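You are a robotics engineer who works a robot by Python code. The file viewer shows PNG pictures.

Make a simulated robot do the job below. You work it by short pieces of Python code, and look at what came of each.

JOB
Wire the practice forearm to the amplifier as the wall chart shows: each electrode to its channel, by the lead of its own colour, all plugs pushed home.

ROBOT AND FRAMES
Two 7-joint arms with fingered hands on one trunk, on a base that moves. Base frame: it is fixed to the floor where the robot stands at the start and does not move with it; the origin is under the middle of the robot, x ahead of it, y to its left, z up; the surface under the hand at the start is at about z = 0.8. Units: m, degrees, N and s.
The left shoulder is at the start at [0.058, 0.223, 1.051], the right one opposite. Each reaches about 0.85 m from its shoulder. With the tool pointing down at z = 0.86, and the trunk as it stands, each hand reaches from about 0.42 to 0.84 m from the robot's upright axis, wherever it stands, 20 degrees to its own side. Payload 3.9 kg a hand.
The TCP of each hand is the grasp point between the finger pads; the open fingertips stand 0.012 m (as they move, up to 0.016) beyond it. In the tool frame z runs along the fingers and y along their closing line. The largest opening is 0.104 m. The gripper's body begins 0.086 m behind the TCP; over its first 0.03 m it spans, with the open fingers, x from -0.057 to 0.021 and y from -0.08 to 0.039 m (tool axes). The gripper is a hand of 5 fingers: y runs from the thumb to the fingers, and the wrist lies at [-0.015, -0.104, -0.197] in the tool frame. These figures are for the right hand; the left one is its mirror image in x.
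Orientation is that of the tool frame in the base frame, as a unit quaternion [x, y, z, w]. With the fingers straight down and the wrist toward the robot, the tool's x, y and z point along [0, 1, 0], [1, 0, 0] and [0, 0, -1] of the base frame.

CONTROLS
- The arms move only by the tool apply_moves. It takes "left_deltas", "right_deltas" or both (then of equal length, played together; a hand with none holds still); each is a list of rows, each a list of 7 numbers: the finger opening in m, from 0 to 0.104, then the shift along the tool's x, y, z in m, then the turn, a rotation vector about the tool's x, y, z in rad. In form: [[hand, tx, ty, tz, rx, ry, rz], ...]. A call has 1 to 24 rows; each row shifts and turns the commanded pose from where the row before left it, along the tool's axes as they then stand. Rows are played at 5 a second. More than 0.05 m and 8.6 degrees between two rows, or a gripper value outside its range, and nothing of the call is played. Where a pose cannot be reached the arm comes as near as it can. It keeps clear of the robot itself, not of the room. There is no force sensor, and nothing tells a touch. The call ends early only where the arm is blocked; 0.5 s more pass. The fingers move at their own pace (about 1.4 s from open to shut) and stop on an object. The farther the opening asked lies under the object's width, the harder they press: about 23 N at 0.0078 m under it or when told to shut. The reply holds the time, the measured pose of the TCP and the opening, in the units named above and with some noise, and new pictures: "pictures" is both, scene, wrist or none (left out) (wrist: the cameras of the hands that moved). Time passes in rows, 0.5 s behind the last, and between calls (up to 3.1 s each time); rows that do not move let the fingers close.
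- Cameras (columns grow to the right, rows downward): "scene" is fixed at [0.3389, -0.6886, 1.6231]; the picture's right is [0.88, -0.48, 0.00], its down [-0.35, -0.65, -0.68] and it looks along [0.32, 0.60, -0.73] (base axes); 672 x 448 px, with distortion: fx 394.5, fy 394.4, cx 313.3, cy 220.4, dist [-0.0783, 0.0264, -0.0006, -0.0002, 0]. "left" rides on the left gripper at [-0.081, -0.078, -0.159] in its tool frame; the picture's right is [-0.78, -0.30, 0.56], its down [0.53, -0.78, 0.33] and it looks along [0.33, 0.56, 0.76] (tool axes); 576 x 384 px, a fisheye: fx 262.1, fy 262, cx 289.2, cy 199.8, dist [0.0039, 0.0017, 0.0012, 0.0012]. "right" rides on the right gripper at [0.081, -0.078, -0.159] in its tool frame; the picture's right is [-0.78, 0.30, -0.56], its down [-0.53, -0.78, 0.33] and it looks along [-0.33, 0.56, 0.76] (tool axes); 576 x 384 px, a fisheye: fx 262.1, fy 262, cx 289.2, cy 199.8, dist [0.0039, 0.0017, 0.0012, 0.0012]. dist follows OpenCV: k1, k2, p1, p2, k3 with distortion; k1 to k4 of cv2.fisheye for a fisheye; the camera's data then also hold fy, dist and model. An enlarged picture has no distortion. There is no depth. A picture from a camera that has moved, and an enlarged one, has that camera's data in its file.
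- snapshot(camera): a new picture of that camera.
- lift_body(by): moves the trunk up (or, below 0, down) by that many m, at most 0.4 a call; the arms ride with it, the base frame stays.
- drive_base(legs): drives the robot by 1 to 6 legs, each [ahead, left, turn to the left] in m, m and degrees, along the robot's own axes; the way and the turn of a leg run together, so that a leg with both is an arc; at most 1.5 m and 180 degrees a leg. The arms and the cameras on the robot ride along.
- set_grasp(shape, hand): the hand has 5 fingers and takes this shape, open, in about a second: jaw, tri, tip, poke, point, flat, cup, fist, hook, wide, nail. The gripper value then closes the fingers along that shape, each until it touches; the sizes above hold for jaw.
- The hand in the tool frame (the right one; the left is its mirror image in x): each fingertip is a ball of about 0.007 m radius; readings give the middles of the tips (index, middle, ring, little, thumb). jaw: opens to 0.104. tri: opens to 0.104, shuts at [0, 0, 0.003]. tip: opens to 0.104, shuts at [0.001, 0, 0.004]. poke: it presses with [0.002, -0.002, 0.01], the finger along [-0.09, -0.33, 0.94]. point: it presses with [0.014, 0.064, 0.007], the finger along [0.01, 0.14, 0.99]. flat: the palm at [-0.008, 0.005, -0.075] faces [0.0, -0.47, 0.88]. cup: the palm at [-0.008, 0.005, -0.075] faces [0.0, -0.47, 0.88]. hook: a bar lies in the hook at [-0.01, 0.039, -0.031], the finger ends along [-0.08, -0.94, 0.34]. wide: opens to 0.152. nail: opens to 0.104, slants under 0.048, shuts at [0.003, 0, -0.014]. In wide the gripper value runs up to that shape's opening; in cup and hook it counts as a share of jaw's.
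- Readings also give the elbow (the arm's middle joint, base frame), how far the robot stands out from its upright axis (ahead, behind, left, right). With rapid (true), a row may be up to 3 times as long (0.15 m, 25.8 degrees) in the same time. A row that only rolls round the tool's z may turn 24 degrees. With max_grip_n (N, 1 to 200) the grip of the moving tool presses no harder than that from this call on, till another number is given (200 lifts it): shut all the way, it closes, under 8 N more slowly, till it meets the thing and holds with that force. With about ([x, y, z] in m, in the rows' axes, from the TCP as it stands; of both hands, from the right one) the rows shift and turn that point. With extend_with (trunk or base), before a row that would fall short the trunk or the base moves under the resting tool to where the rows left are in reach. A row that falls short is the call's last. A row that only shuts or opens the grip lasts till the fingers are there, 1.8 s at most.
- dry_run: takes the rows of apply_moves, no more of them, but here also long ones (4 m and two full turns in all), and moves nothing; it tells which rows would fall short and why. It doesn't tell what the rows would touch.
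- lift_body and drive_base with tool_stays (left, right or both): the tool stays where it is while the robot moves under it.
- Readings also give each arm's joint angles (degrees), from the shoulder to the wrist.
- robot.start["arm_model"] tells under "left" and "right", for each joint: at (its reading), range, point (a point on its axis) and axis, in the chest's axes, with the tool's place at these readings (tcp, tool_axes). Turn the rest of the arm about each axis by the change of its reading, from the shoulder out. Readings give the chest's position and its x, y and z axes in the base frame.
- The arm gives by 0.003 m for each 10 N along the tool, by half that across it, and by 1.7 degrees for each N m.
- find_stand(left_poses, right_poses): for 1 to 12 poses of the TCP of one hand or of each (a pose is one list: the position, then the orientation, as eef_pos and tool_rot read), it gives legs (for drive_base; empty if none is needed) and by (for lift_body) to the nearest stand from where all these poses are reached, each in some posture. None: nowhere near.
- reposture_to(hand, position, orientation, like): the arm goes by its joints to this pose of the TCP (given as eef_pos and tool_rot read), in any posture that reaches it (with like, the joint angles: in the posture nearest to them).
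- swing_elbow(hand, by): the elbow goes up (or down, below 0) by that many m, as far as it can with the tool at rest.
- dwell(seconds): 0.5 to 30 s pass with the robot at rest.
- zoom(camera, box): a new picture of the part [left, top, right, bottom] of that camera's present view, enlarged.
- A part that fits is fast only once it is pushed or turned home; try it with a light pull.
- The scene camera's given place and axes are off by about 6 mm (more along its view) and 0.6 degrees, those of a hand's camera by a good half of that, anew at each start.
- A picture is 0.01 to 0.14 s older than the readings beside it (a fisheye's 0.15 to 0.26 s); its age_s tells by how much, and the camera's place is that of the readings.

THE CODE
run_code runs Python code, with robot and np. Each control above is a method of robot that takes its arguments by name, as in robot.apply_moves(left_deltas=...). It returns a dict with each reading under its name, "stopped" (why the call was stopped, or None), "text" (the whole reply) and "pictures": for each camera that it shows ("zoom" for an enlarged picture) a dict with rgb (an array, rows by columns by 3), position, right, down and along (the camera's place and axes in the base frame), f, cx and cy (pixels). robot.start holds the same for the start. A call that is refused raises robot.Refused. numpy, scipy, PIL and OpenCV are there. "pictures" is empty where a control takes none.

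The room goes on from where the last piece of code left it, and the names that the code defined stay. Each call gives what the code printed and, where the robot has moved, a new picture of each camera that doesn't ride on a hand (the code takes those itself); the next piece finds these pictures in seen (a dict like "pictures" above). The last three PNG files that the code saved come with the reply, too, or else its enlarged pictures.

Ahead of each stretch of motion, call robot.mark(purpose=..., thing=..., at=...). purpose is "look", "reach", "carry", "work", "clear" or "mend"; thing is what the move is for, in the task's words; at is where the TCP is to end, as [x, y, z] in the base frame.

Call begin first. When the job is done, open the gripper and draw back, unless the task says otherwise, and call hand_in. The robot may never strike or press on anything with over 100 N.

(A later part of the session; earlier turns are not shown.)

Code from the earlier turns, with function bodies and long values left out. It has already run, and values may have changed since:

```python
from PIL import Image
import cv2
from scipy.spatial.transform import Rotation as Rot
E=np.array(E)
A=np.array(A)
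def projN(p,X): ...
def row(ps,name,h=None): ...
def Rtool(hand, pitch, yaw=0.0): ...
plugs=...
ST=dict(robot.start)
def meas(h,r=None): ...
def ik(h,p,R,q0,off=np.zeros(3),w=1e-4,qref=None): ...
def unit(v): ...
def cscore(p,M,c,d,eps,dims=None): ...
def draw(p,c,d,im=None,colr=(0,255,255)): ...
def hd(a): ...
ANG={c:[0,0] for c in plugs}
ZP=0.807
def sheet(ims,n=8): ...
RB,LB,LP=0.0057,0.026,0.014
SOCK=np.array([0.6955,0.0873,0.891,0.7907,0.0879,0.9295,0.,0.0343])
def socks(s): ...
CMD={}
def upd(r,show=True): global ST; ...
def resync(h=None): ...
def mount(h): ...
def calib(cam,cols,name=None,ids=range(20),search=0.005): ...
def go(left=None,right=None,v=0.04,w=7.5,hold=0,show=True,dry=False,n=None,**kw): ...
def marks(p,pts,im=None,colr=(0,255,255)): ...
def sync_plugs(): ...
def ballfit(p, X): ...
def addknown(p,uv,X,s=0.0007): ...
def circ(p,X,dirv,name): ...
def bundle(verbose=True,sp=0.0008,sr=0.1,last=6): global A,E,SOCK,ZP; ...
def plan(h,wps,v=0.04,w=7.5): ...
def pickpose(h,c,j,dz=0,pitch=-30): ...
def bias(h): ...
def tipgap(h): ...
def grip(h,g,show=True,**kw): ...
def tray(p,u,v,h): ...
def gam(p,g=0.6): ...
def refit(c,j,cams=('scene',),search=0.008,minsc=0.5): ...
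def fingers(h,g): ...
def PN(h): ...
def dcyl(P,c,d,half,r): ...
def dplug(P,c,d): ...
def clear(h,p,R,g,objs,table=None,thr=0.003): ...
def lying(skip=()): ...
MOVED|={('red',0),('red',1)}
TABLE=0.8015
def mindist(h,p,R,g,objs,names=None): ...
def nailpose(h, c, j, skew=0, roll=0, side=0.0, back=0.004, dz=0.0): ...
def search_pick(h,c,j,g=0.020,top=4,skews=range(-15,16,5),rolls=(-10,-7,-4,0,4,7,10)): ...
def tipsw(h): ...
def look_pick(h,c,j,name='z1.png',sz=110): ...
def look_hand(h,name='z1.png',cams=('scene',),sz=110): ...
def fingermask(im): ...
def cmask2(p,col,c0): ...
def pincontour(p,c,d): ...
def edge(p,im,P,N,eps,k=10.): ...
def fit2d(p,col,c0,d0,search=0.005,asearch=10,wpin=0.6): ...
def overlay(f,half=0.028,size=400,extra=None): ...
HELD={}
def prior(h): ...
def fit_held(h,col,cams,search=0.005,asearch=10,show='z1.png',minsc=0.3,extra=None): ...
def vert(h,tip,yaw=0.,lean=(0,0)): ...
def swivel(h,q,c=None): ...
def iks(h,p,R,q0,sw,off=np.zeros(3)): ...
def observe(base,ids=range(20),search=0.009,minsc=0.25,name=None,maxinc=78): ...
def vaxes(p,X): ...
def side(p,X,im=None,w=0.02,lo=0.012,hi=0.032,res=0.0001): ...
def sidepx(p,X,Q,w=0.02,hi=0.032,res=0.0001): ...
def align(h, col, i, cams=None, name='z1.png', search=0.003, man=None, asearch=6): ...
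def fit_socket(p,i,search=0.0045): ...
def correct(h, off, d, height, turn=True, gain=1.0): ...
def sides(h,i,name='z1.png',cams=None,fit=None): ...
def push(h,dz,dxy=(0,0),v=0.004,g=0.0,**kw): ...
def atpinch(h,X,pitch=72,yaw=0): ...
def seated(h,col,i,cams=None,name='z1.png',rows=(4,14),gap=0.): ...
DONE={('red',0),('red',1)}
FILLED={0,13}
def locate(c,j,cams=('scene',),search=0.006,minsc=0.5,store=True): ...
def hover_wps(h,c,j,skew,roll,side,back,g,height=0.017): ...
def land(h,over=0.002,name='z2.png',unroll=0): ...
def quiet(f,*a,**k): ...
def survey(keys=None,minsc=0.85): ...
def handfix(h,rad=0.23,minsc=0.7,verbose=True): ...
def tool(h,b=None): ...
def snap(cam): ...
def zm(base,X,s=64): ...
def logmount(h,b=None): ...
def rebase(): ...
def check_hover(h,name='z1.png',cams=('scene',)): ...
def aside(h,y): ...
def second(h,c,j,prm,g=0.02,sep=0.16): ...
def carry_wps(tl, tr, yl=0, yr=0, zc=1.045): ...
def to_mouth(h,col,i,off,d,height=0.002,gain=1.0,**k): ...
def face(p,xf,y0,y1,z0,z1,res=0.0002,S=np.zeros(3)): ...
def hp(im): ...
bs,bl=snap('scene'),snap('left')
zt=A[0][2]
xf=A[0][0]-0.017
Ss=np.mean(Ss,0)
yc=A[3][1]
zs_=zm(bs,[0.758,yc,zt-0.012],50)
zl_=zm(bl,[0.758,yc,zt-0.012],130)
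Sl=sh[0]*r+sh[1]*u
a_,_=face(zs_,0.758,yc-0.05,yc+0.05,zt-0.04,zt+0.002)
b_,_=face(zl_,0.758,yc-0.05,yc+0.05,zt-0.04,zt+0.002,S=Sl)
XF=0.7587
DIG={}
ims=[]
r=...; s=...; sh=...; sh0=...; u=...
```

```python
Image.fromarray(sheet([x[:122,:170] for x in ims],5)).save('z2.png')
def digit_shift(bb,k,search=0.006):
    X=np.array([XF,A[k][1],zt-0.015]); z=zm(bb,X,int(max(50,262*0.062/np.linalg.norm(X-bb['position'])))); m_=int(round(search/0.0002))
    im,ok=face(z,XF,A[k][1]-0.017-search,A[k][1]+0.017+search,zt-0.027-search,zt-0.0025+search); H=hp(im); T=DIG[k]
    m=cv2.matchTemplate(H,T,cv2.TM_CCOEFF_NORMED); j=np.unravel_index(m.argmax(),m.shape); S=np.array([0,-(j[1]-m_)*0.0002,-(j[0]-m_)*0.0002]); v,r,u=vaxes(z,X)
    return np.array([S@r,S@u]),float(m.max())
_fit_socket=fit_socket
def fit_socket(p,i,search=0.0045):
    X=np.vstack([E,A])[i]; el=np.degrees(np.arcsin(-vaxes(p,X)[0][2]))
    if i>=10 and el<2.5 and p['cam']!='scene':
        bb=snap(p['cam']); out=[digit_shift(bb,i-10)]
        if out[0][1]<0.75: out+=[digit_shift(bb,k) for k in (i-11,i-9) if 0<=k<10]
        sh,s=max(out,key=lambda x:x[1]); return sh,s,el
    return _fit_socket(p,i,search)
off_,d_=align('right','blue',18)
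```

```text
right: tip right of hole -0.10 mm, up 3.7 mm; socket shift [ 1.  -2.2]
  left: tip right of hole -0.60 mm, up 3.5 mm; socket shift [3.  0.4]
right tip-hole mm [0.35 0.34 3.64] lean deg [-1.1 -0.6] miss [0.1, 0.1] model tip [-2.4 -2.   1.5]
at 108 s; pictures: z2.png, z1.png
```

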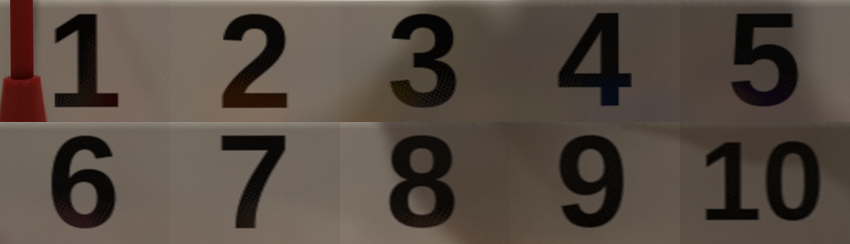

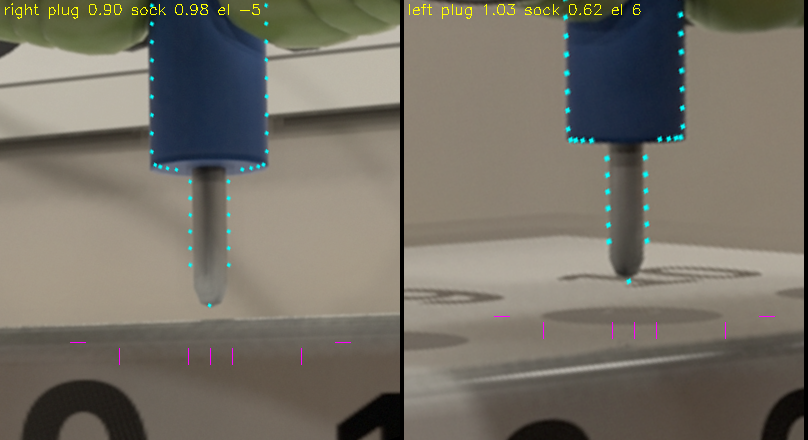

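```python
def gapfit(h,col,i,gap0,cams=None,name='z1.png',search=0.004):
    X=np.vstack([E,A])[i]; o='left' if h=='right' else 'right'; ims=[]; out=[]; Nn=[]
    for cam in cams or [h,o]:
        bb=snap(cam); dist=np.linalg.norm(X-bb['position']); z=zm(bb,X+[0,0,0.013],max(30 if cam=='scene' else 50,int(bb['f']*0.065/dist))); v,r,u=vaxes(z,X)
        if i<10 and np.degrees(np.arcsin(-v[2]))>=9 or (i>=10 and np.degrees(np.arcsin(-v[2]))>=2.5): sh=SH.get(cam,np.zeros(2))
        else: sh=fit_socket(z,i)[0]
        S=sh[0]*r+sh[1]*u; f=fit2d(z,col,X+S+[0,0,gap0+LB/2],np.array([0,0,-1.]),search,4,wpin=0.0)
        F=f['c']+LB/2*f['d']-X-S; gap=(F@u)/u[2]; lean=np.degrees(-f['d']@r); out.append((gap,f['s'])); Nn.append((r[:2],lean))
        im=side(z,X,draw(z,f['c'],f['d'],gam(z,0.8)),w=0.022,lo=0.008,hi=0.038,res=0.00011); cv2.putText(im,'%s gap %.1f lean %.1f (%.2f)'%(cam,gap*1e3,lean,f['s']),(3,14),0,0.5,(255,255,0),1); ims.append(im)
    L=np.linalg.lstsq(np.array([n[0] for n in Nn]),np.array([n[1] for n in Nn]),rcond=None)[0]
    print('gap mm',[(round(g*1e3,1),round(float(s),2)) for g,s in out],'top leans toward x,y',np.round(L,1),'lag',np.round((meas(h)[0]-CMD[h][0])*1e3,1))
    if name: row(ims,name)
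    return out,L,ims
SH={}
_fit_socket2=fit_socket
def fit_socket(p,i,search=0.0045):
    r=_fit_socket2(p,i,search); SH[p['cam']]=r[0]; return r
SH['left']=np.array([0.003,0.0004])
def start_in(h,col,i,off,depth=0.0058,name='z1.png',cams=None):
    robot.mark(purpose='work',thing=col+' plug into '+('channel %d'%(i-9) if i>=10 else 'the %s electrode'%col),at=list(CMD[h][0]-[0,0,off[2]+0.014]))
    p,R=CMD[h]; q=p-[off[0],off[1],0]; go(**{h:[(q-[0,0,off[2]*0.4],R,0),(q-[0,0,off[2]+depth],R,0)]},v=0.004,show=False); return gapfit(h,col,i,0.0097,name=name,cams=cams)
o,L,ims=start_in('right','blue',18,off_)
```

```text
gap mm [(np.float64(10.7), 0.46), (np.float64(9.9), 0.47)] top leans toward x,y [3.7 0.1] lag [-1.   0.4  0.7]
at 109 s; pictures: scene, z1.png
```

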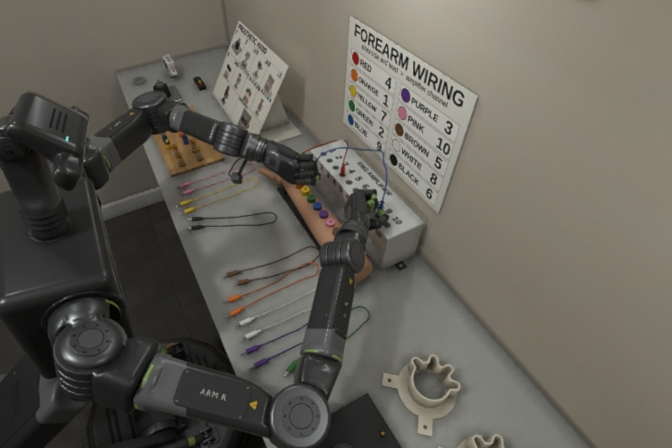

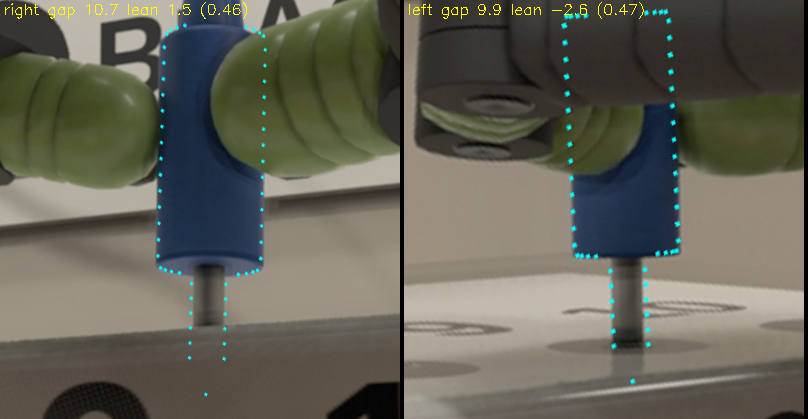

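```python
def press(h,col,i,dz=0.0165,dxy=(0.001,0),name='z1.png',squeeze=True,cams=None,gap0=0.001):
    if squeeze: grip(h,0.0,False,max_grip_n=200)
    push(h,dz,dxy,v=0.003,show=False); print(ST[h+'_fingertips'][0],ST[h+'_fingertips'][4]); return gapfit(h,col,i,gap0,name=name,cams=cams)
o,L,ims=press('right','blue',18,0.0165,(0.0003,0))
```

```text
[0.0031, 0.0096, -0.0138] [0.0002, -0.0122, -0.0143]
gap mm [(np.float64(5.1), 0.4), (np.float64(3.7), 0.43)] top leans toward x,y [ 0.9 -0.9] lag [-2.5  0.3  5.5]
at 111 s; pictures: scene, z1.png
```

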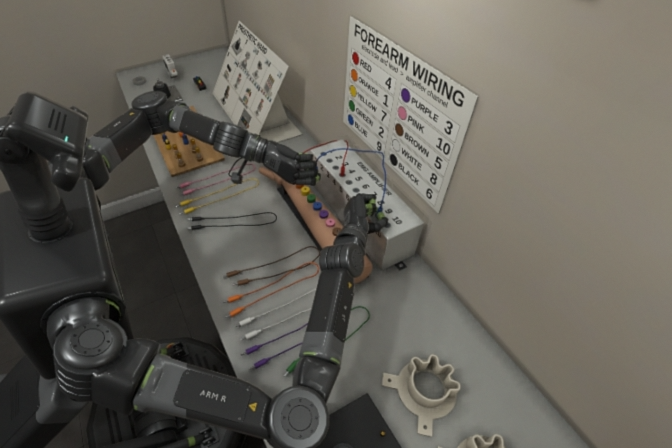

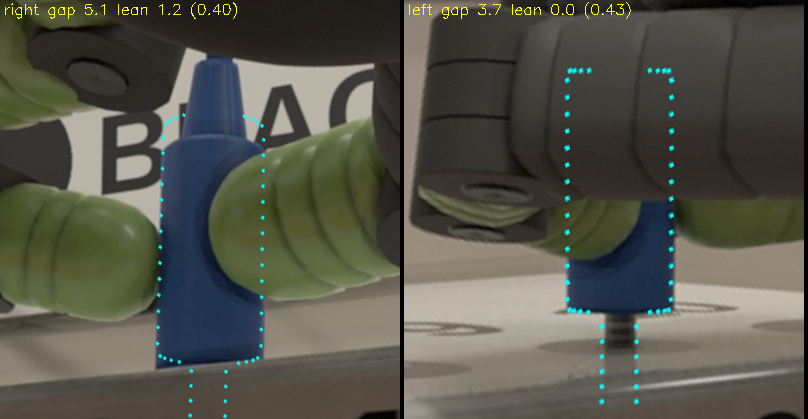

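```python
o,L,ims=press('right','blue',18,0.006,(0.0,0.001),squeeze=False)
```

```text
[0.0031, 0.0096, -0.0138] [-0.0009, -0.0118, -0.0151]
gap mm [(np.float64(5.0), 0.29), (np.float64(-0.3), 0.4)] top leans toward x,y [0.8 0.6] lag [-0.7 -0.2  8.7]
at 112 s; pictures: scene, z1.png
```

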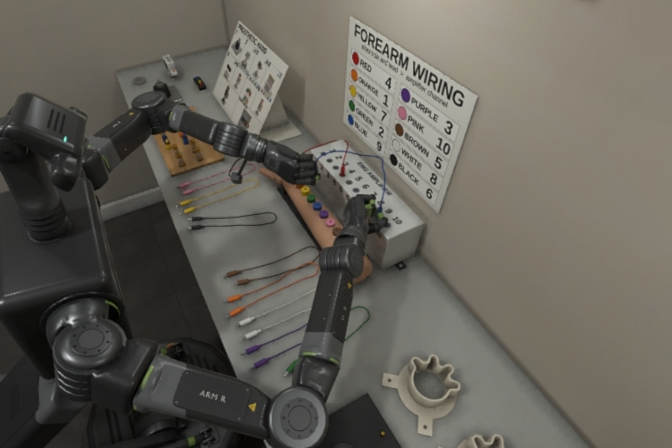

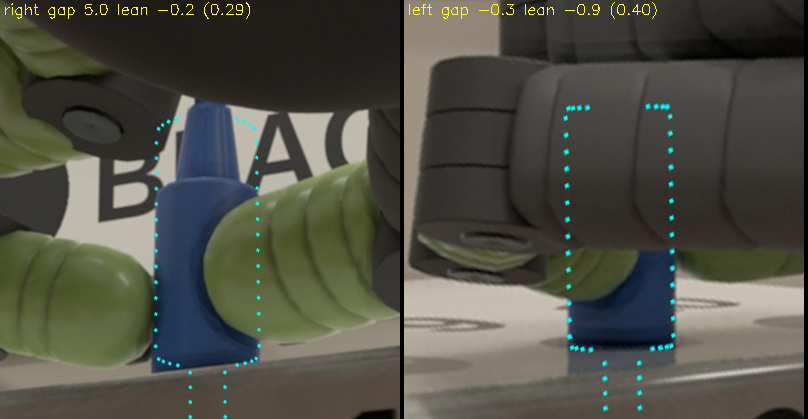

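```python
def tug(h,col,i,dz=0.012,dxy=(0,0),name='z2.png',cams=None):
    robot.mark(purpose='work',thing='light pull on the %s plug'%col,at=list(CMD[h][0]+[0,0,dz]))
    push(h,-dz,dxy,v=0.004,show=False,max_grip_n=3); return gapfit(h,col,i,0.0005,name=name,cams=cams,search=0.003)
def viewer(h,i,dist=0.33,az=58,el=7,yaw=None):
    # pose of hand h whose camera looks at socket i from its own side
    s=1 if h=='left' else -1; X=np.vstack([E,A])[i]; a=np.radians(az); C=X+dist*np.array([-np.cos(a),s*np.sin(a),np.tan(np.radians(el))])
    R=Rtool(h,72,-s*(az-44) if yaw is None else yaw); return C-R@mount(h)[0],R
def release(h,col,g=0.02):
    robot.mark(purpose='clear',thing=col+' plug',at=list(CMD[h][0]+[-0.04,0,0.01])); grip(h,g,False,max_grip_n=5); HELD.pop(h,None)
def back_wp(h,d=0.035,up=0.012,g=0.02):
    p,R=CMD[h]; z=unit([R[0,2],R[1,2],0]); return (p-d*z+[0,0,up],R,g,0.015)
o,L,ims=tug('right','blue',18)
if o[1][0]<0.0008:
    release('right','blue'); FILLED.add(18); pv,Rv=viewer('right',4); pl,Rl=vert('left',E[4]+[0,0,0.009]); print(pv)
    robot.mark(purpose='carry',thing='blue lead, plug to the blue electrode',at=list(pl)); p0,R0_=CMD['left']
    w=dict(right=[back_wp('right'),(pv,Rv,0.02)],left=[(p0+(pl-p0)*0.1,R0_,0,0.003),(pl+[0,0,0.02],Rl,0),(pl,Rl,0,0.012)])
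    go(**w,dry=True); go(**w,v=0.03)
    fs=fit_held('left','blue',['right'],show=None); off_,d_=align('left','blue',4)
```

```text
gap mm [(np.float64(0.0), 0.29), (np.float64(-0.4), 0.4)] top leans toward x,y [1.5 1. ] lag [-1.   0.3 -1.6]
[ 0.6665 -0.2138  0.9609]
6 rows; ['every row is in reach']
left p [ 0.6993 -0.0543  0.9304] gap 0.0060 elbow z 0.97 q [ 82  40 -77 114  20 -38 -18] | err mm [-1.1 -0.8 -0. ] deg [ 0.2 -0.  -0.1]
right p [ 0.6662 -0.2132  0.9622] gap 0.0202 elbow z 1.04 q [ 96  62 -87 116  78 -14 -69] | err mm [-0.3  0.6  1.3] deg [-0.2 -0.4 -0.2]
left centre [ -6.9  -3.1 -12.5] alpha 12.3 skew -2.1 miss mm [0.2, 1.0] scores [0.82, 1.08]
  left: tip right of hole 0.20 mm, up 11.0 mm; socket shift [ 0.8 -0.5]
  right: tip right of hole -3.10 mm, up 10.5 mm; socket shift [-2.8 -1.8]
left tip-hole mm [-2.92  1.18 10.81] lean deg [-5.9  0.5] miss [0.2, 0.2] model tip [-5.7  1.8 10.2]
at 117 s; pictures: scene, z2.png, z1.png
```

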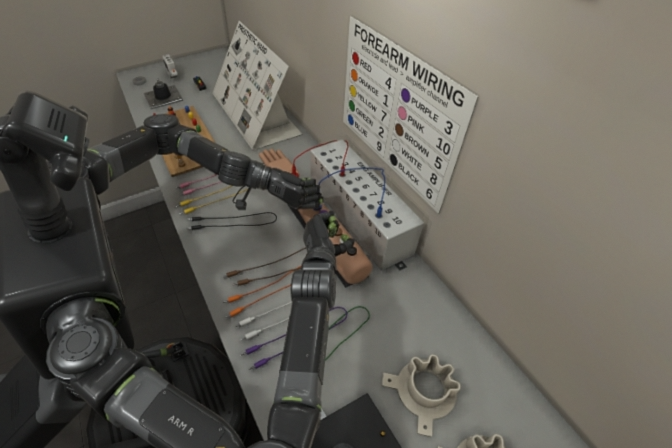

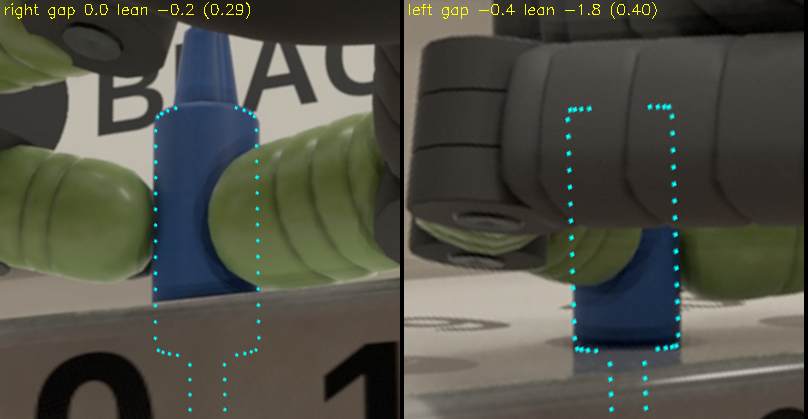

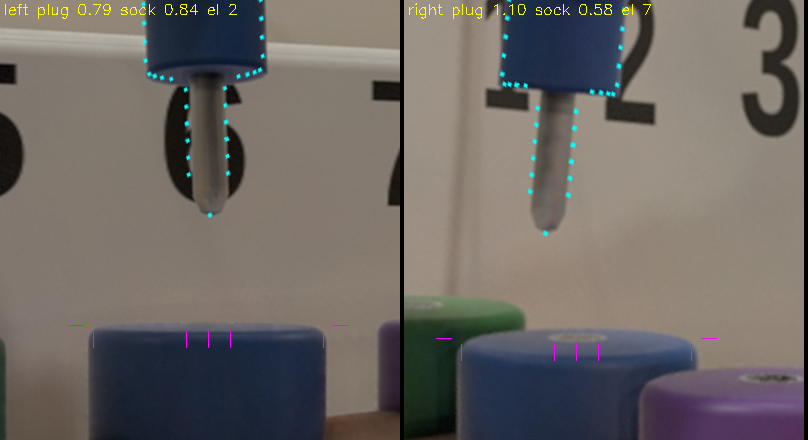

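```python
off_,d_=to_mouth('left','blue',4,off_,d_,height=0.0025,gain=0.85)
```

```text
left: tip right of hole -0.10 mm, up 4.5 mm; socket shift [ 0.5 -2.1]
  right: tip right of hole -0.10 mm, up 4.0 mm; socket shift [-1.2 -1.4]
left tip-hole mm [-0.11  0.1   4.25] lean deg [-1.6  0.5] miss [0.3, 0.2] model tip [-2.5  0.9  2.1]
at 118 s; pictures: scene, z1.png
```

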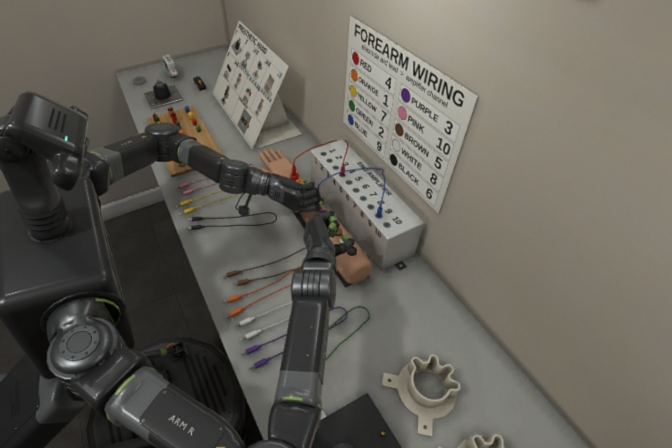

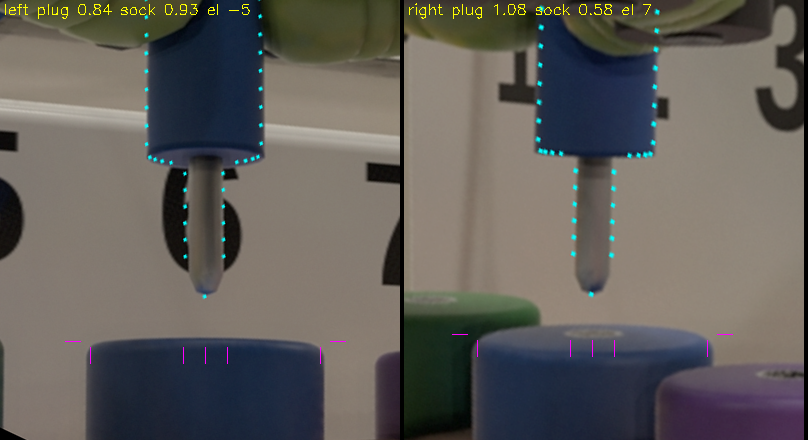

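```python
def insert(h,col,i,off,cams=None,first=0.011):
    o,L,a=start_in(h,col,i,off,name=None,cams=cams); gap=o[1][0]
    if not(0.006<gap<0.0118) or max(x[1] for x in o)<0.25: row(a,'z1.png'); print('CHECK'); return False
    yaw=unit([CMD[h][1][0,2],CMD[h][1][1,2]])
    o,L,b=press(h,col,i,first,np.clip(-0.0003*L,-0.001,0.001)+0.0008*yaw,name=None,gap0=0.0045,cams=cams); gap=o[1][0]
    if not(-0.001<gap<0.009): row(a+b,'z1.png'); print('CHECK'); return False
    o,L,c=press(h,col,i,min(0.011,gap*1.45+0.0025),np.clip(-0.0007*L,-0.0015,0.0015)+0.0003*yaw,name=None,squeeze=False,gap0=0.0005,cams=cams)
    row([cv2.resize(x,None,fx=0.65,fy=0.65,interpolation=cv2.INTER_AREA) for x in a+b],'z1.png'); row(c,'z2.png'); return o,L
res=insert('left','blue',4,off_)
```

```text
gap mm [(np.float64(9.7), 0.4), (np.float64(10.0), 0.45)] top leans toward x,y [ 1.1 -0.7] lag [-1.2 -0.5  1.4]
[-0.0031, 0.0092, -0.0129] [-0.0022, -0.0112, -0.0147]
gap mm [(np.float64(3.5), 0.53), (np.float64(3.9), 0.4)] top leans toward x,y [ 0.4 -1. ] lag [-1.7 -1.   2.9]
[-0.0031, 0.0092, -0.0129] [-0.0007, -0.011, -0.0156]
gap mm [(np.float64(2.5), 0.32), (np.float64(-1.6), 0.23)] top leans toward x,y [ 4.9 -1.4] lag [-1.4 -0.8  9.2]
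at 122 s; pictures: scene, z1.png, z2.png
```

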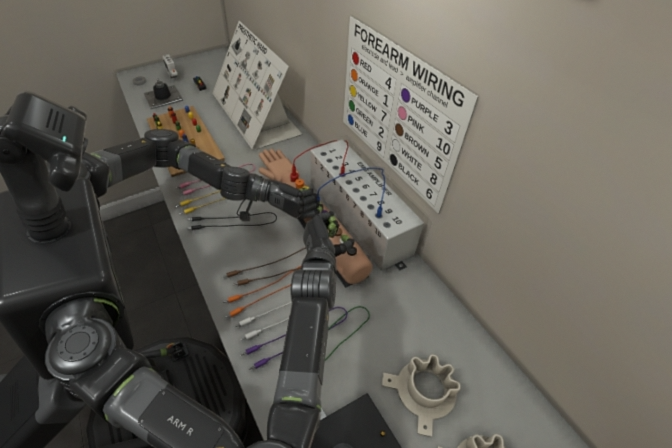

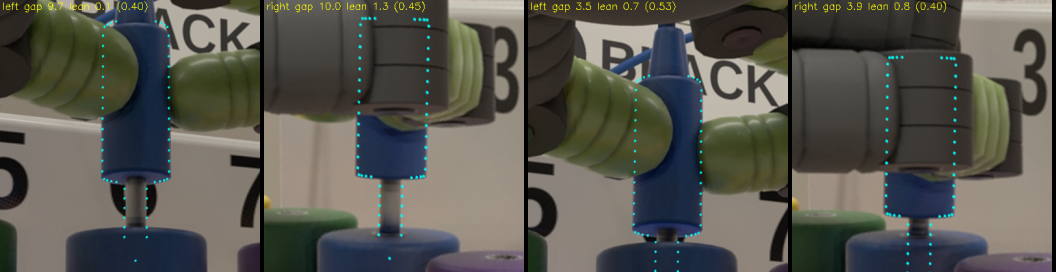

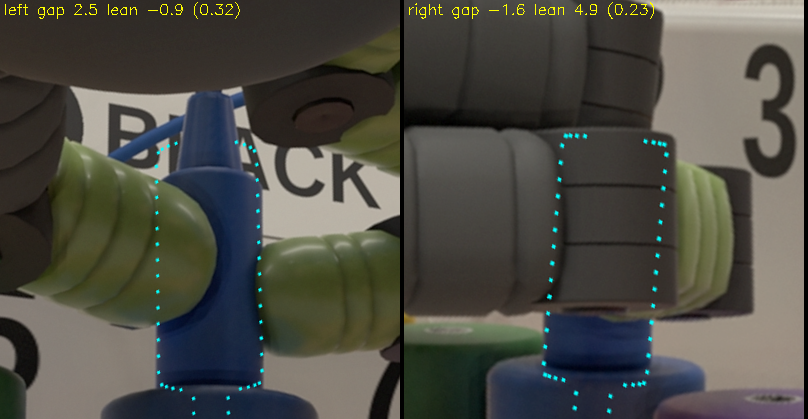

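```python
o,L,ims=tug('left','blue',4,0.0125)
ALPHA=21
print('green0 by right'); search_pick('right','green',0,top=3)
print('purple1 first'); keep=plugs['green'][0],ANG['green'][0]; plugs['green'][0]=(0.462,-0.321); ANG['green'][0]=0.
search_pick('right','purple',1,g=0.018,top=3); DONE.add(('purple',1)); print('purple0 second'); search_pick('left','purple',0,top=3); DONE.discard(('purple',1)); plugs['green'][0],ANG['green'][0]=keep
row([gam(zm(snap('scene'),[0.5,-0.33,0.81],110),.8)],'z1.png')
```

```text
gap mm [(np.float64(-0.8), 0.35), (np.float64(-1.7), 0.24)] top leans toward x,y [ 4.1 -1.2] lag [-1.8 -1.1 -1.8]
green0 by right
cost,skew,roll,side,back,target mm,others mm [0.7, 0.0, -7.0, 0.0, 0.005, 4.4051, 2.355]
cost,skew,roll,side,back,target mm,others mm [0.75, -15.0, 0.0, 0.0, 0.005, 3.8842, 2.6561]
cost,skew,roll,side,back,target mm,others mm [0.8, 0.0, -7.0, 0.0, 0.003, 4.4051, 1.3996]
purple1 first
cost,skew,roll,side,back,target mm,others mm [1.6246, 0.0, 10.0, 0.002, 0.005, 2.9666, 0.5754]
cost,skew,roll,side,back,target mm,others mm [1.68, 0.0, 10.0, 0.002, 0.003, 2.9666, 0.62]
cost,skew,roll,side,back,target mm,others mm [1.7, 10.0, 10.0, 0.002, 0.005, 2.8824, 1.1523]
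purple0 second
cost,skew,roll,side,back,target mm,others mm [1.5143, 0.0, -10.0, -0.002, 0.005, 4.4475, 0.6857]
cost,skew,roll,side,back,target mm,others mm [1.6195, -5.0, -10.0, -0.002, 0.005, 4.3448, 0.8305]
cost,skew,roll,side,back,target mm,others mm [1.6265, 0.0, -10.0, -0.002, 0.003, 4.4475, 0.6735]
at 124 s; pictures: scene, z2.png, z1.png
```

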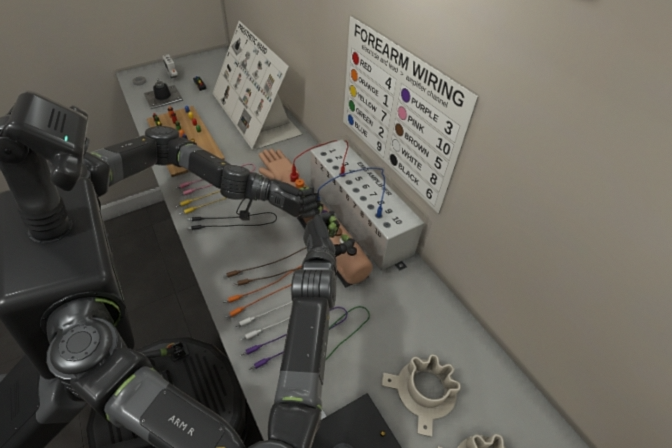

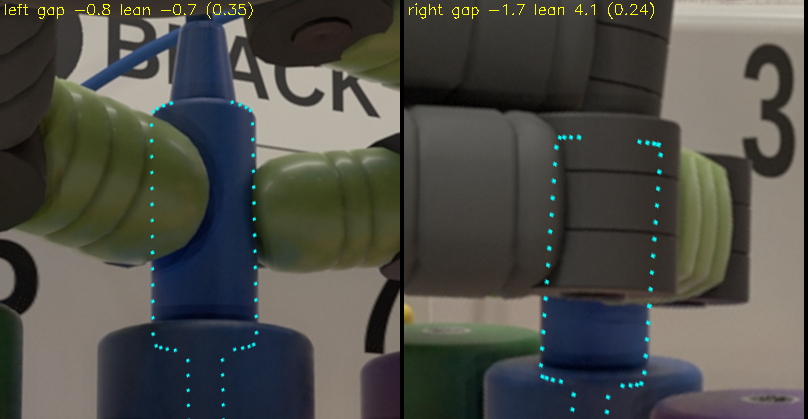

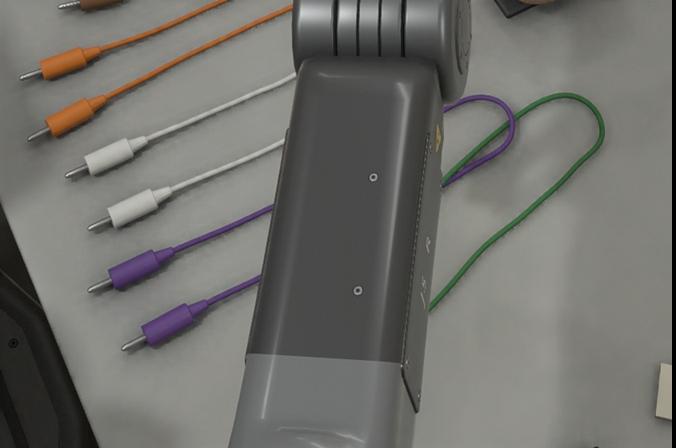

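```python
def sim(h,wps,step=2,v=0.04,w=7.5,verbose=True):
    at,S=plan(h,wps,v,w); N=int(S*1.2)+1; q=np.array(ST[h+'_joint angles'],float); out=[]
    for t in np.arange(1,N+1)/N:
        p,R,g=at(t); q2,e,el=ik(h,p,R,q); out.append(np.r_[q2,e*1e3,el,np.abs(q2-q).max()]); q=q2
    out=np.array(out)
    if verbose: print(h,'end q',np.round(q),'j6 max %.0f'%out[:,5].max(),'j5 %.0f..%.0f j7 %.0f..%.0f'%(out[:,4].min(),out[:,4].max(),out[:,6].min(),out[:,6].max()),'max err mm %.1f'%out[:,7].max(),'lowest elbow',np.round(out[out[:,10].argmin(),8:11],2),'max step %.0f'%out[:,11].max())
    return out
def check(w,**k):
    for h in w: sim(h,w[h])
    go(**w,dry=True,**k)
def return_wps(h,end,R,g,back=True,zmid=0.97):
    p0,R0_=CMD[h]; L=[back_wp(h,g=g)] if back else []; p1=L[-1][0] if L else p0; ym=lambda f:p1[1]+(end[1]-p1[1])*f
    yaw=np.degrees(np.arctan2(-R[0,1],R[1,1]) if h=='right' else np.arctan2(R[0,1],-R[1,1]))
    if p1[0]>0.70: L.append((np.array([0.66,ym(0.2),max(p1[2]+0.03,1.0)]),Rtool(h,60,0),g))
    L+=[(np.array([0.55,ym(0.55),zmid]),Rtool(h,25,yaw*0.5),g)]
    if end[2]<0.85: L+=[(end+[0.008,0,0.045],R,g),(end,R,g,0.02)]
    else: L+=[(end,R,g)]
    return L
p,R=hover_wps('right','green',0,-5,-6,0,0.005,0.02)
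w=dict(right=return_wps('right',p,R,0.02,back=False),left=return_wps('left',np.array([0.46,-0.10,0.91]),Rtool('left',-18,0),0.02))
check(w)
```

```text
right end q [ 99.  61. -97. 100. 123. -94. -71.] j6 max -21 j5 92..128 j7 -77..-67 max err mm 0.0 lowest elbow [ 0.33 -0.59  1.04] max step 13
left end q [ 89.  30. -69. 106. 110. -75.  -9.] j6 max -36 j5 6..110 j7 -16..-9 max err mm 0.0 lowest elbow [0.38 0.33 0.94] max step 12
21 rows; ['every row is in reach']
at 124 s; pictures: scene
```

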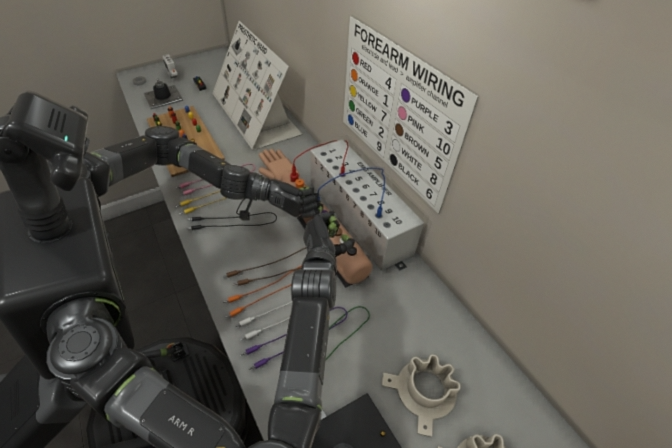

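```python
release('left','blue'); FILLED.add(4)
robot.mark(purpose='reach',thing='green lead, end hooked through the purple lead',at=list(p-[0,0,0.017]))
go(**w,w=7); check_hover('right'); row([gam(zm(snap('scene'),[0.76,-0.07,0.93],120),.8)],'z2.png')
```

```text
left p [ 0.4589 -0.1019  0.9117] gap 0.0201 elbow z 1.01 q [ 91  30 -70 107 111 -74  -9] | err mm [-1.1 -1.9  1.7] deg [-0.1  0.3  0. ]
right p [ 0.454  -0.3786  0.8127] gap 0.0202 elbow z 1.05 q [100  61 -98 101 123 -93 -71] | err mm [-0.6 -0.6 -0.7] deg [ 0.  -0.1 -0.1]
  right green 0 [ 0.4511 -0.3761] ang 22.3 score 1.06
  scene green 0 [ 0.4514 -0.3759] ang 22.1 score 1.10
right to go mm [ -0.1   1.2 -16.4] tipgap 0.0221
at 130 s; pictures: scene, z1.png, z2.png
```

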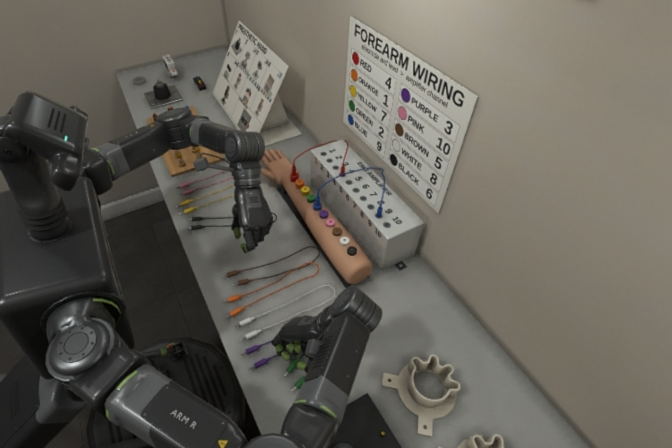

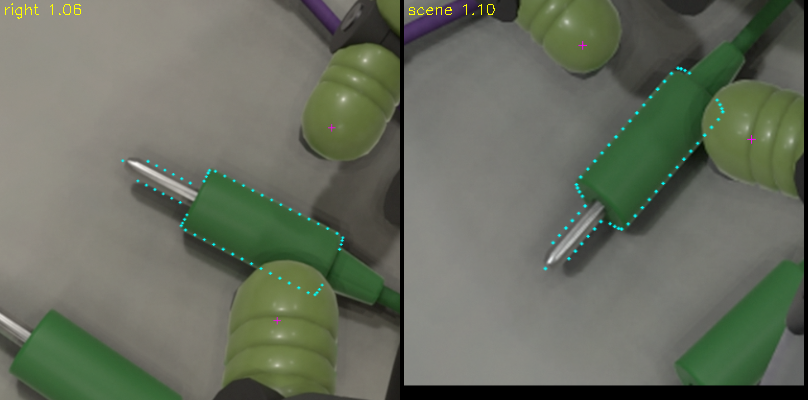

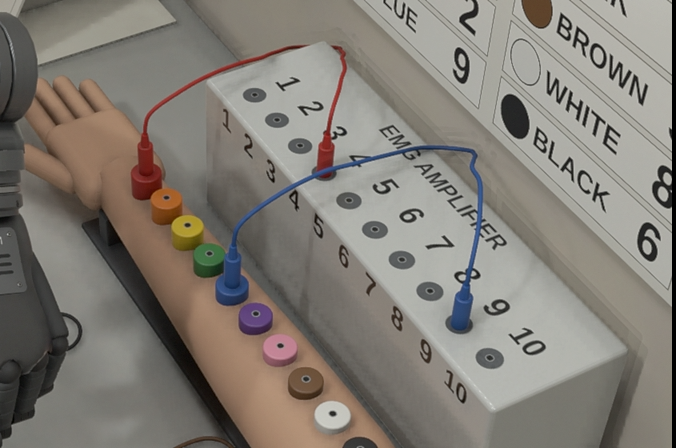

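```python
fs=land('right',over=0.0025)
```

```text
landed lag mm [0.7 1.  1. ]
right grip 0.0 reads 0.01 tips 0.0097 [0.0036, 0.011, -0.015] [0.0017, -0.0129, -0.0161] t 132.4
tipgap 0.0087
right centre [ 7.1  0.9 -8.9] alpha 20.7 skew -0.1 miss mm [0.4, 0.6, 1.5] scores [1.17, 1.08, 0.63]
at 134 s; pictures: scene, z2.png
```

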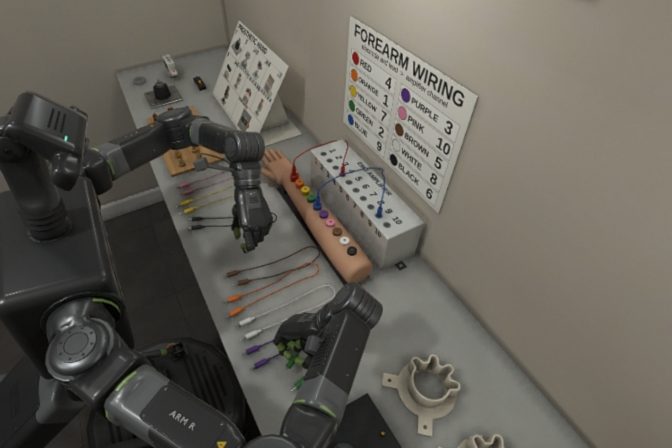

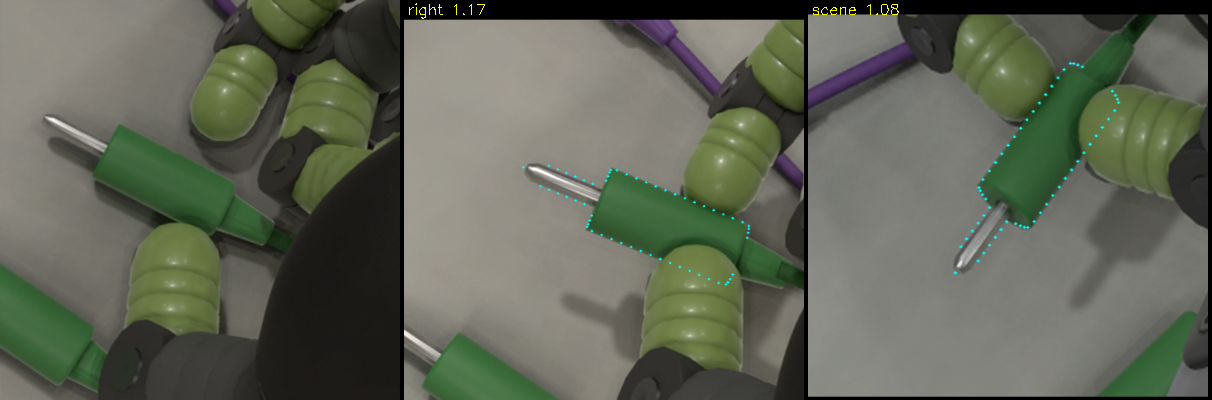

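```python
def lay(h,X,a=0.):
    ct,dt=HELD[h]; al=np.degrees(np.arctan2(dt[2],abs(dt[0]))); R=Rtool(h,-al,np.degrees(a)); d=R@dt; t=hd(a)
    ax=np.cross(d,t); R=Rot.from_rotvec(ax/max(np.linalg.norm(ax),1e-9)*np.arccos(np.clip(d@t,-1,1))).as_matrix()@R
    return np.array(X)-R@ct,R
p,R=lay('right',[0.461,-0.3205,ZP+0.003]); robot.mark(purpose='carry',thing='green plug over the purple lead, to unhook them',at=list(p))
go(right=[(p+[-0.002,-0.006,0.026],R,0),(p,R,0,0.012)],v=0.02,w=6)
row([gam(zm(snap('scene'),[0.51,-0.33,0.81],100),.8),gam(zm(snap('right'),[0.46,-0.32,0.81],170),.8)],'z1.png')
```

```text
left p [ 0.458  -0.1019  0.9119] gap 0.0201 elbow z 1.01 q [ 90  30 -71 107 111 -74  -9] | err mm [-2.  -1.9  1.9] deg [ 0.1  0.1 -0.1]
right p [ 0.4627 -0.3213  0.799 ] gap 0.0078 elbow z 1.03 q [ 94  64 -96 104 127 -73 -53] | err mm [-1.7  0.1 -0.7] deg [-0.1 -0.1  0.2]
at 136 s; pictures: scene, z1.png
```

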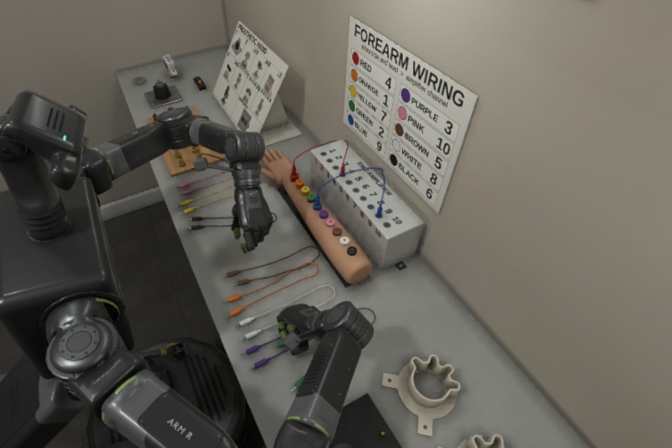

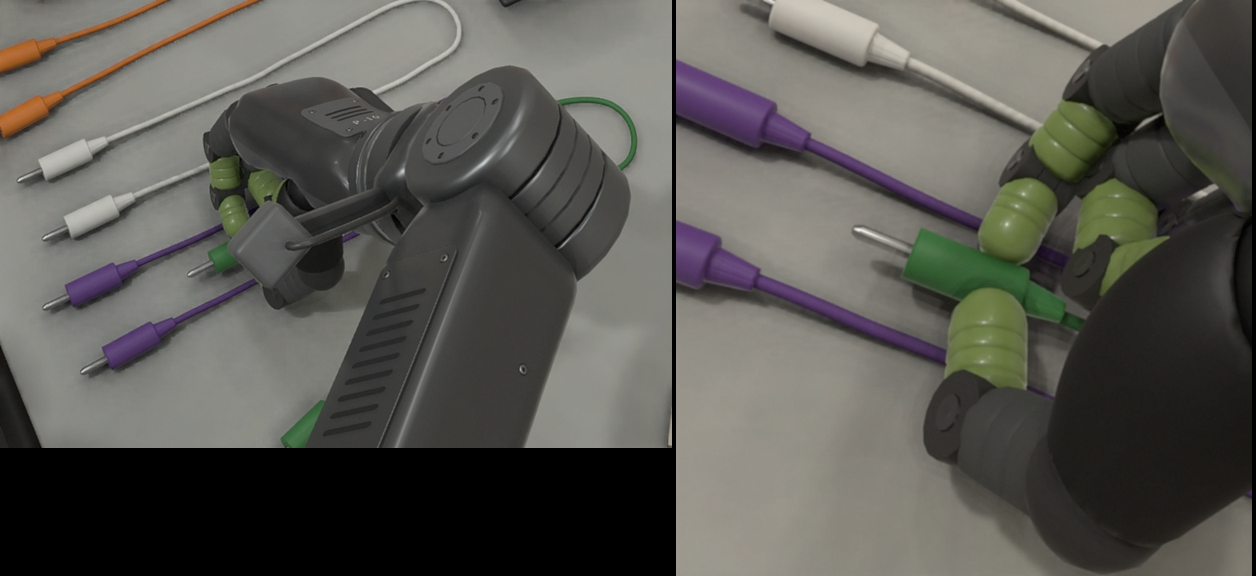

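```python
robot.mark(purpose='clear',thing='green plug',at=list(CMD['right'][0]+[0,0,0.03])); grip('right',0.018,False); HELD.pop('right'); DONE.discard(('green',0))
plugs['green'][0]=(0.461,-0.3205); ANG['green'][0]=0.; MOVED.add(('green',0))
locate('purple',1); locate('purple',0)
p,R=hover_wps('right','purple',1,3,9,0.002,0.005,0.018); p0,R0_=CMD['right']
robot.mark(purpose='reach',thing='purple lead',at=list(p-[0,0,0.017]))
go(right=[(p0+[-0.002,0,0.022],R0_,0.018,0.012),(p+[0.01,0,0.012],R,0.018),(p,R,0.018,0.012)],v=0.025); check_hover('right')
row([gam(zm(snap('scene'),[0.53,-0.33,0.81],100),.8)],'z2.png')
```

```text
scene purple 1 [ 0.3952 -0.3377] ang 2.1 score 1.22
  scene purple 0 [ 0.3908 -0.3009] ang -0.6 score 1.20
left p [ 0.4579 -0.1018  0.9119] gap 0.0201 elbow z 1.01 q [ 90  30 -71 106 111 -74  -9] | err mm [-2.1 -1.8  1.9] deg [ 0.1  0.1 -0.1]
right p [ 0.3965 -0.3368  0.8126] gap 0.0186 elbow z 1.04 q [ 90  79 -94 115 134 -70 -61] | err mm [-0.7  0.3 -1.5] deg [-0.1 -0.1 -0.1]
  right purple 1 [ 0.3956 -0.3388] ang 2.5 score 0.98
  scene purple 1 [ 0.3953 -0.3377] ang 1.9 score 1.09
right to go mm [  0.6  -1.3 -16.2] tipgap 0.0197
at 139 s; pictures: scene, z1.png, z2.png
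```

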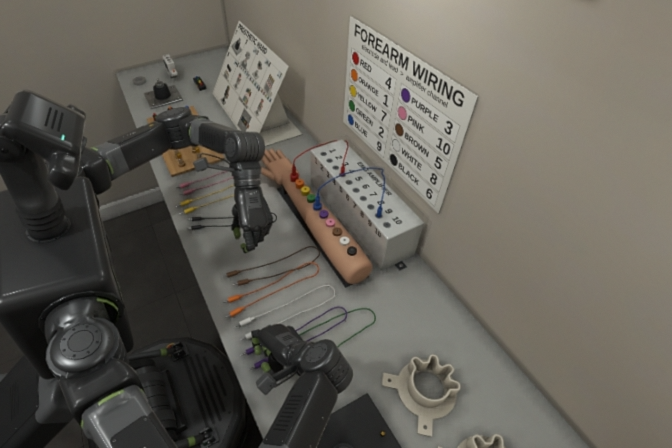

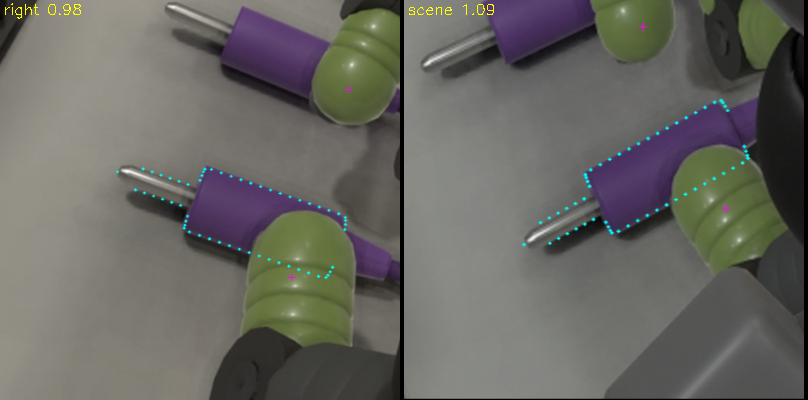

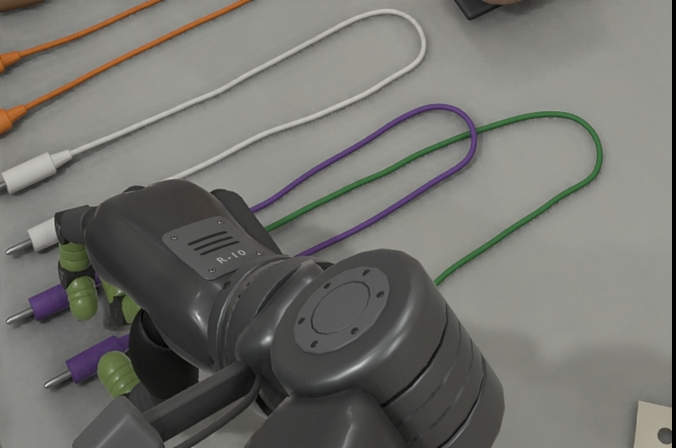

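```python
fs=land('right',over=0.003)
if fs[0]['s']>0.7:
    locate('purple',0); o=search_pick('left','purple',0,top=2)
    p,R=hover_wps('left','purple',0,0,-9,-0.002,0.004,0.02); p0=CMD['left'][0]
    check(dict(right=aside('right',p[1]-0.16),left=[(p0+(p-p0)*0.1,R,0.02,0.006),(p+[0.004,0.012,0.03],R,0.02),(p,R,0.02,0.02)]))
```

```text
landed lag mm [0.2 0.6 0.6]
right grip 0.0 reads 0.0071 tips 0.0078 [0.0038, 0.0093, -0.0132] [0.0033, -0.0125, -0.0167] t 141.6
tipgap 0.0075
right centre [ 6.3  0.1 -9.3] alpha 20.9 skew -2.8 miss mm [0.2, 1.0, 0.2] scores [1.03, 1.07, 1.05]
  scene purple 0 [ 0.3905 -0.2999] ang -1.4 score 1.06
cost,skew,roll,side,back,target mm,others mm [1.6355, 0.0, -10.0, -0.002, 0.005, 4.4475, 0.5645]
cost,skew,roll,side,back,target mm,others mm [1.7439, -5.0, -10.0, -0.002, 0.005, 4.3448, 0.7061]
right end q [100.  77. -86.  96. 129. -99. -78.] j6 max -77 j5 129..137 j7 -78..-61 max err mm 0.0 lowest elbow [ 0.23 -0.63  1.04] max step 7
left end q [ 88.  -6. -86.  86.  97. -65.   5.] j6 max -65 j5 97..111 j7 -9..6 max err mm 0.0 lowest elbow [0.46 0.08 0.99] max step 6
13 rows; ['every row is in reach']
at 143 s; pictures: scene, z2.png
```

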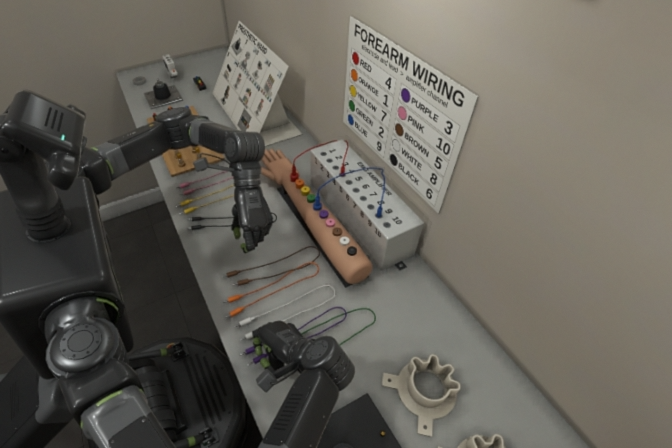

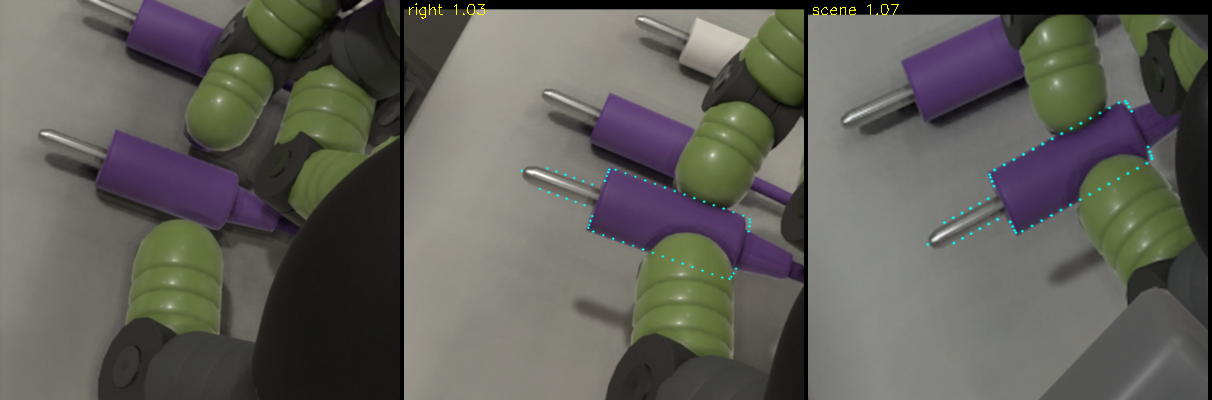

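```python
second('left','purple',0,(0,-9,-0.002,0.004)); p,R=nailpose('left','purple',0,0,-9,-0.002,0.004); print(clear('left',p,R,0.02,lying(),TABLE,0.002))
```

```text
left p [ 0.392  -0.2992  0.8143] gap 0.0201 elbow z 1.00 q [ 91  -6 -88  86 100 -63   5] | err mm [0.5 0.4 0.2] deg [ 0.1  0.2 -0. ]
right p [ 0.4582 -0.4586  0.885 ] gap 0.0062 elbow z 1.06 q [104  77 -90  97 129 -98 -78] | err mm [0.4 1.  0. ] deg [ 0.1  0.1 -0.1]
  left purple 0 [ 0.3913 -0.3005] ang -0.9 score 0.93
  scene purple 0 [ 0.3905 -0.2984] ang -1.7 score 1.04
left to go mm [  0.6  -0.4 -17.9] tipgap 0.0215
[('imid', 'table', np.float64(-0.4)), ('tdist', ('white', 1), 'body', np.float64(-0.2)), ('tprox', ('white', 1), 'body', np.float64(0.7)), ('ring', ('green', 0), 'pin', np.float64(0.5)), ('little', ('green', 0), 'body', np.float64(2.0))]
at 147 s; pictures: scene, z1.png
```

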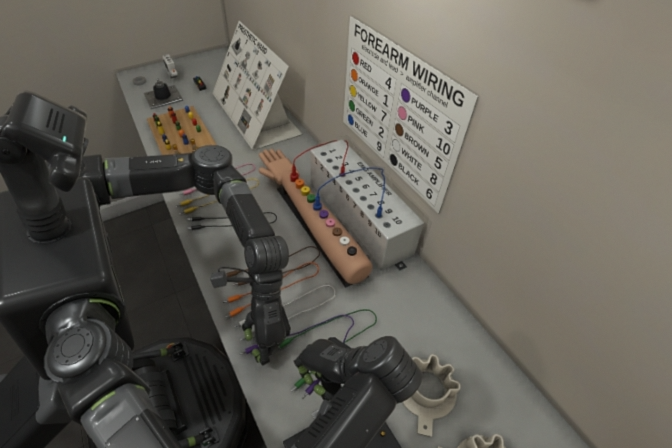

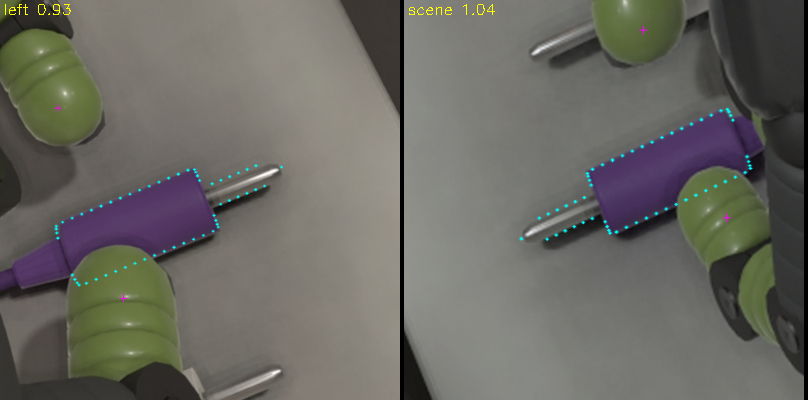

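```python
fs=land('left',over=0.0015)
```

```text
landed lag mm [-1.  -0.2  1.1]
left grip 0.0 reads 0.0058 tips 0.0074 [-0.0037, 0.0092, -0.0128] [-0.0026, -0.0123, -0.0151] t 149.8
tipgap 0.0074
left centre [ -5.   -2.5 -10.2] alpha 22.0 skew -0.6 miss mm [0.1, 1.0, 0.7] scores [1.0, 1.07, 1.01]
at 151 s; pictures: scene, z2.png
```

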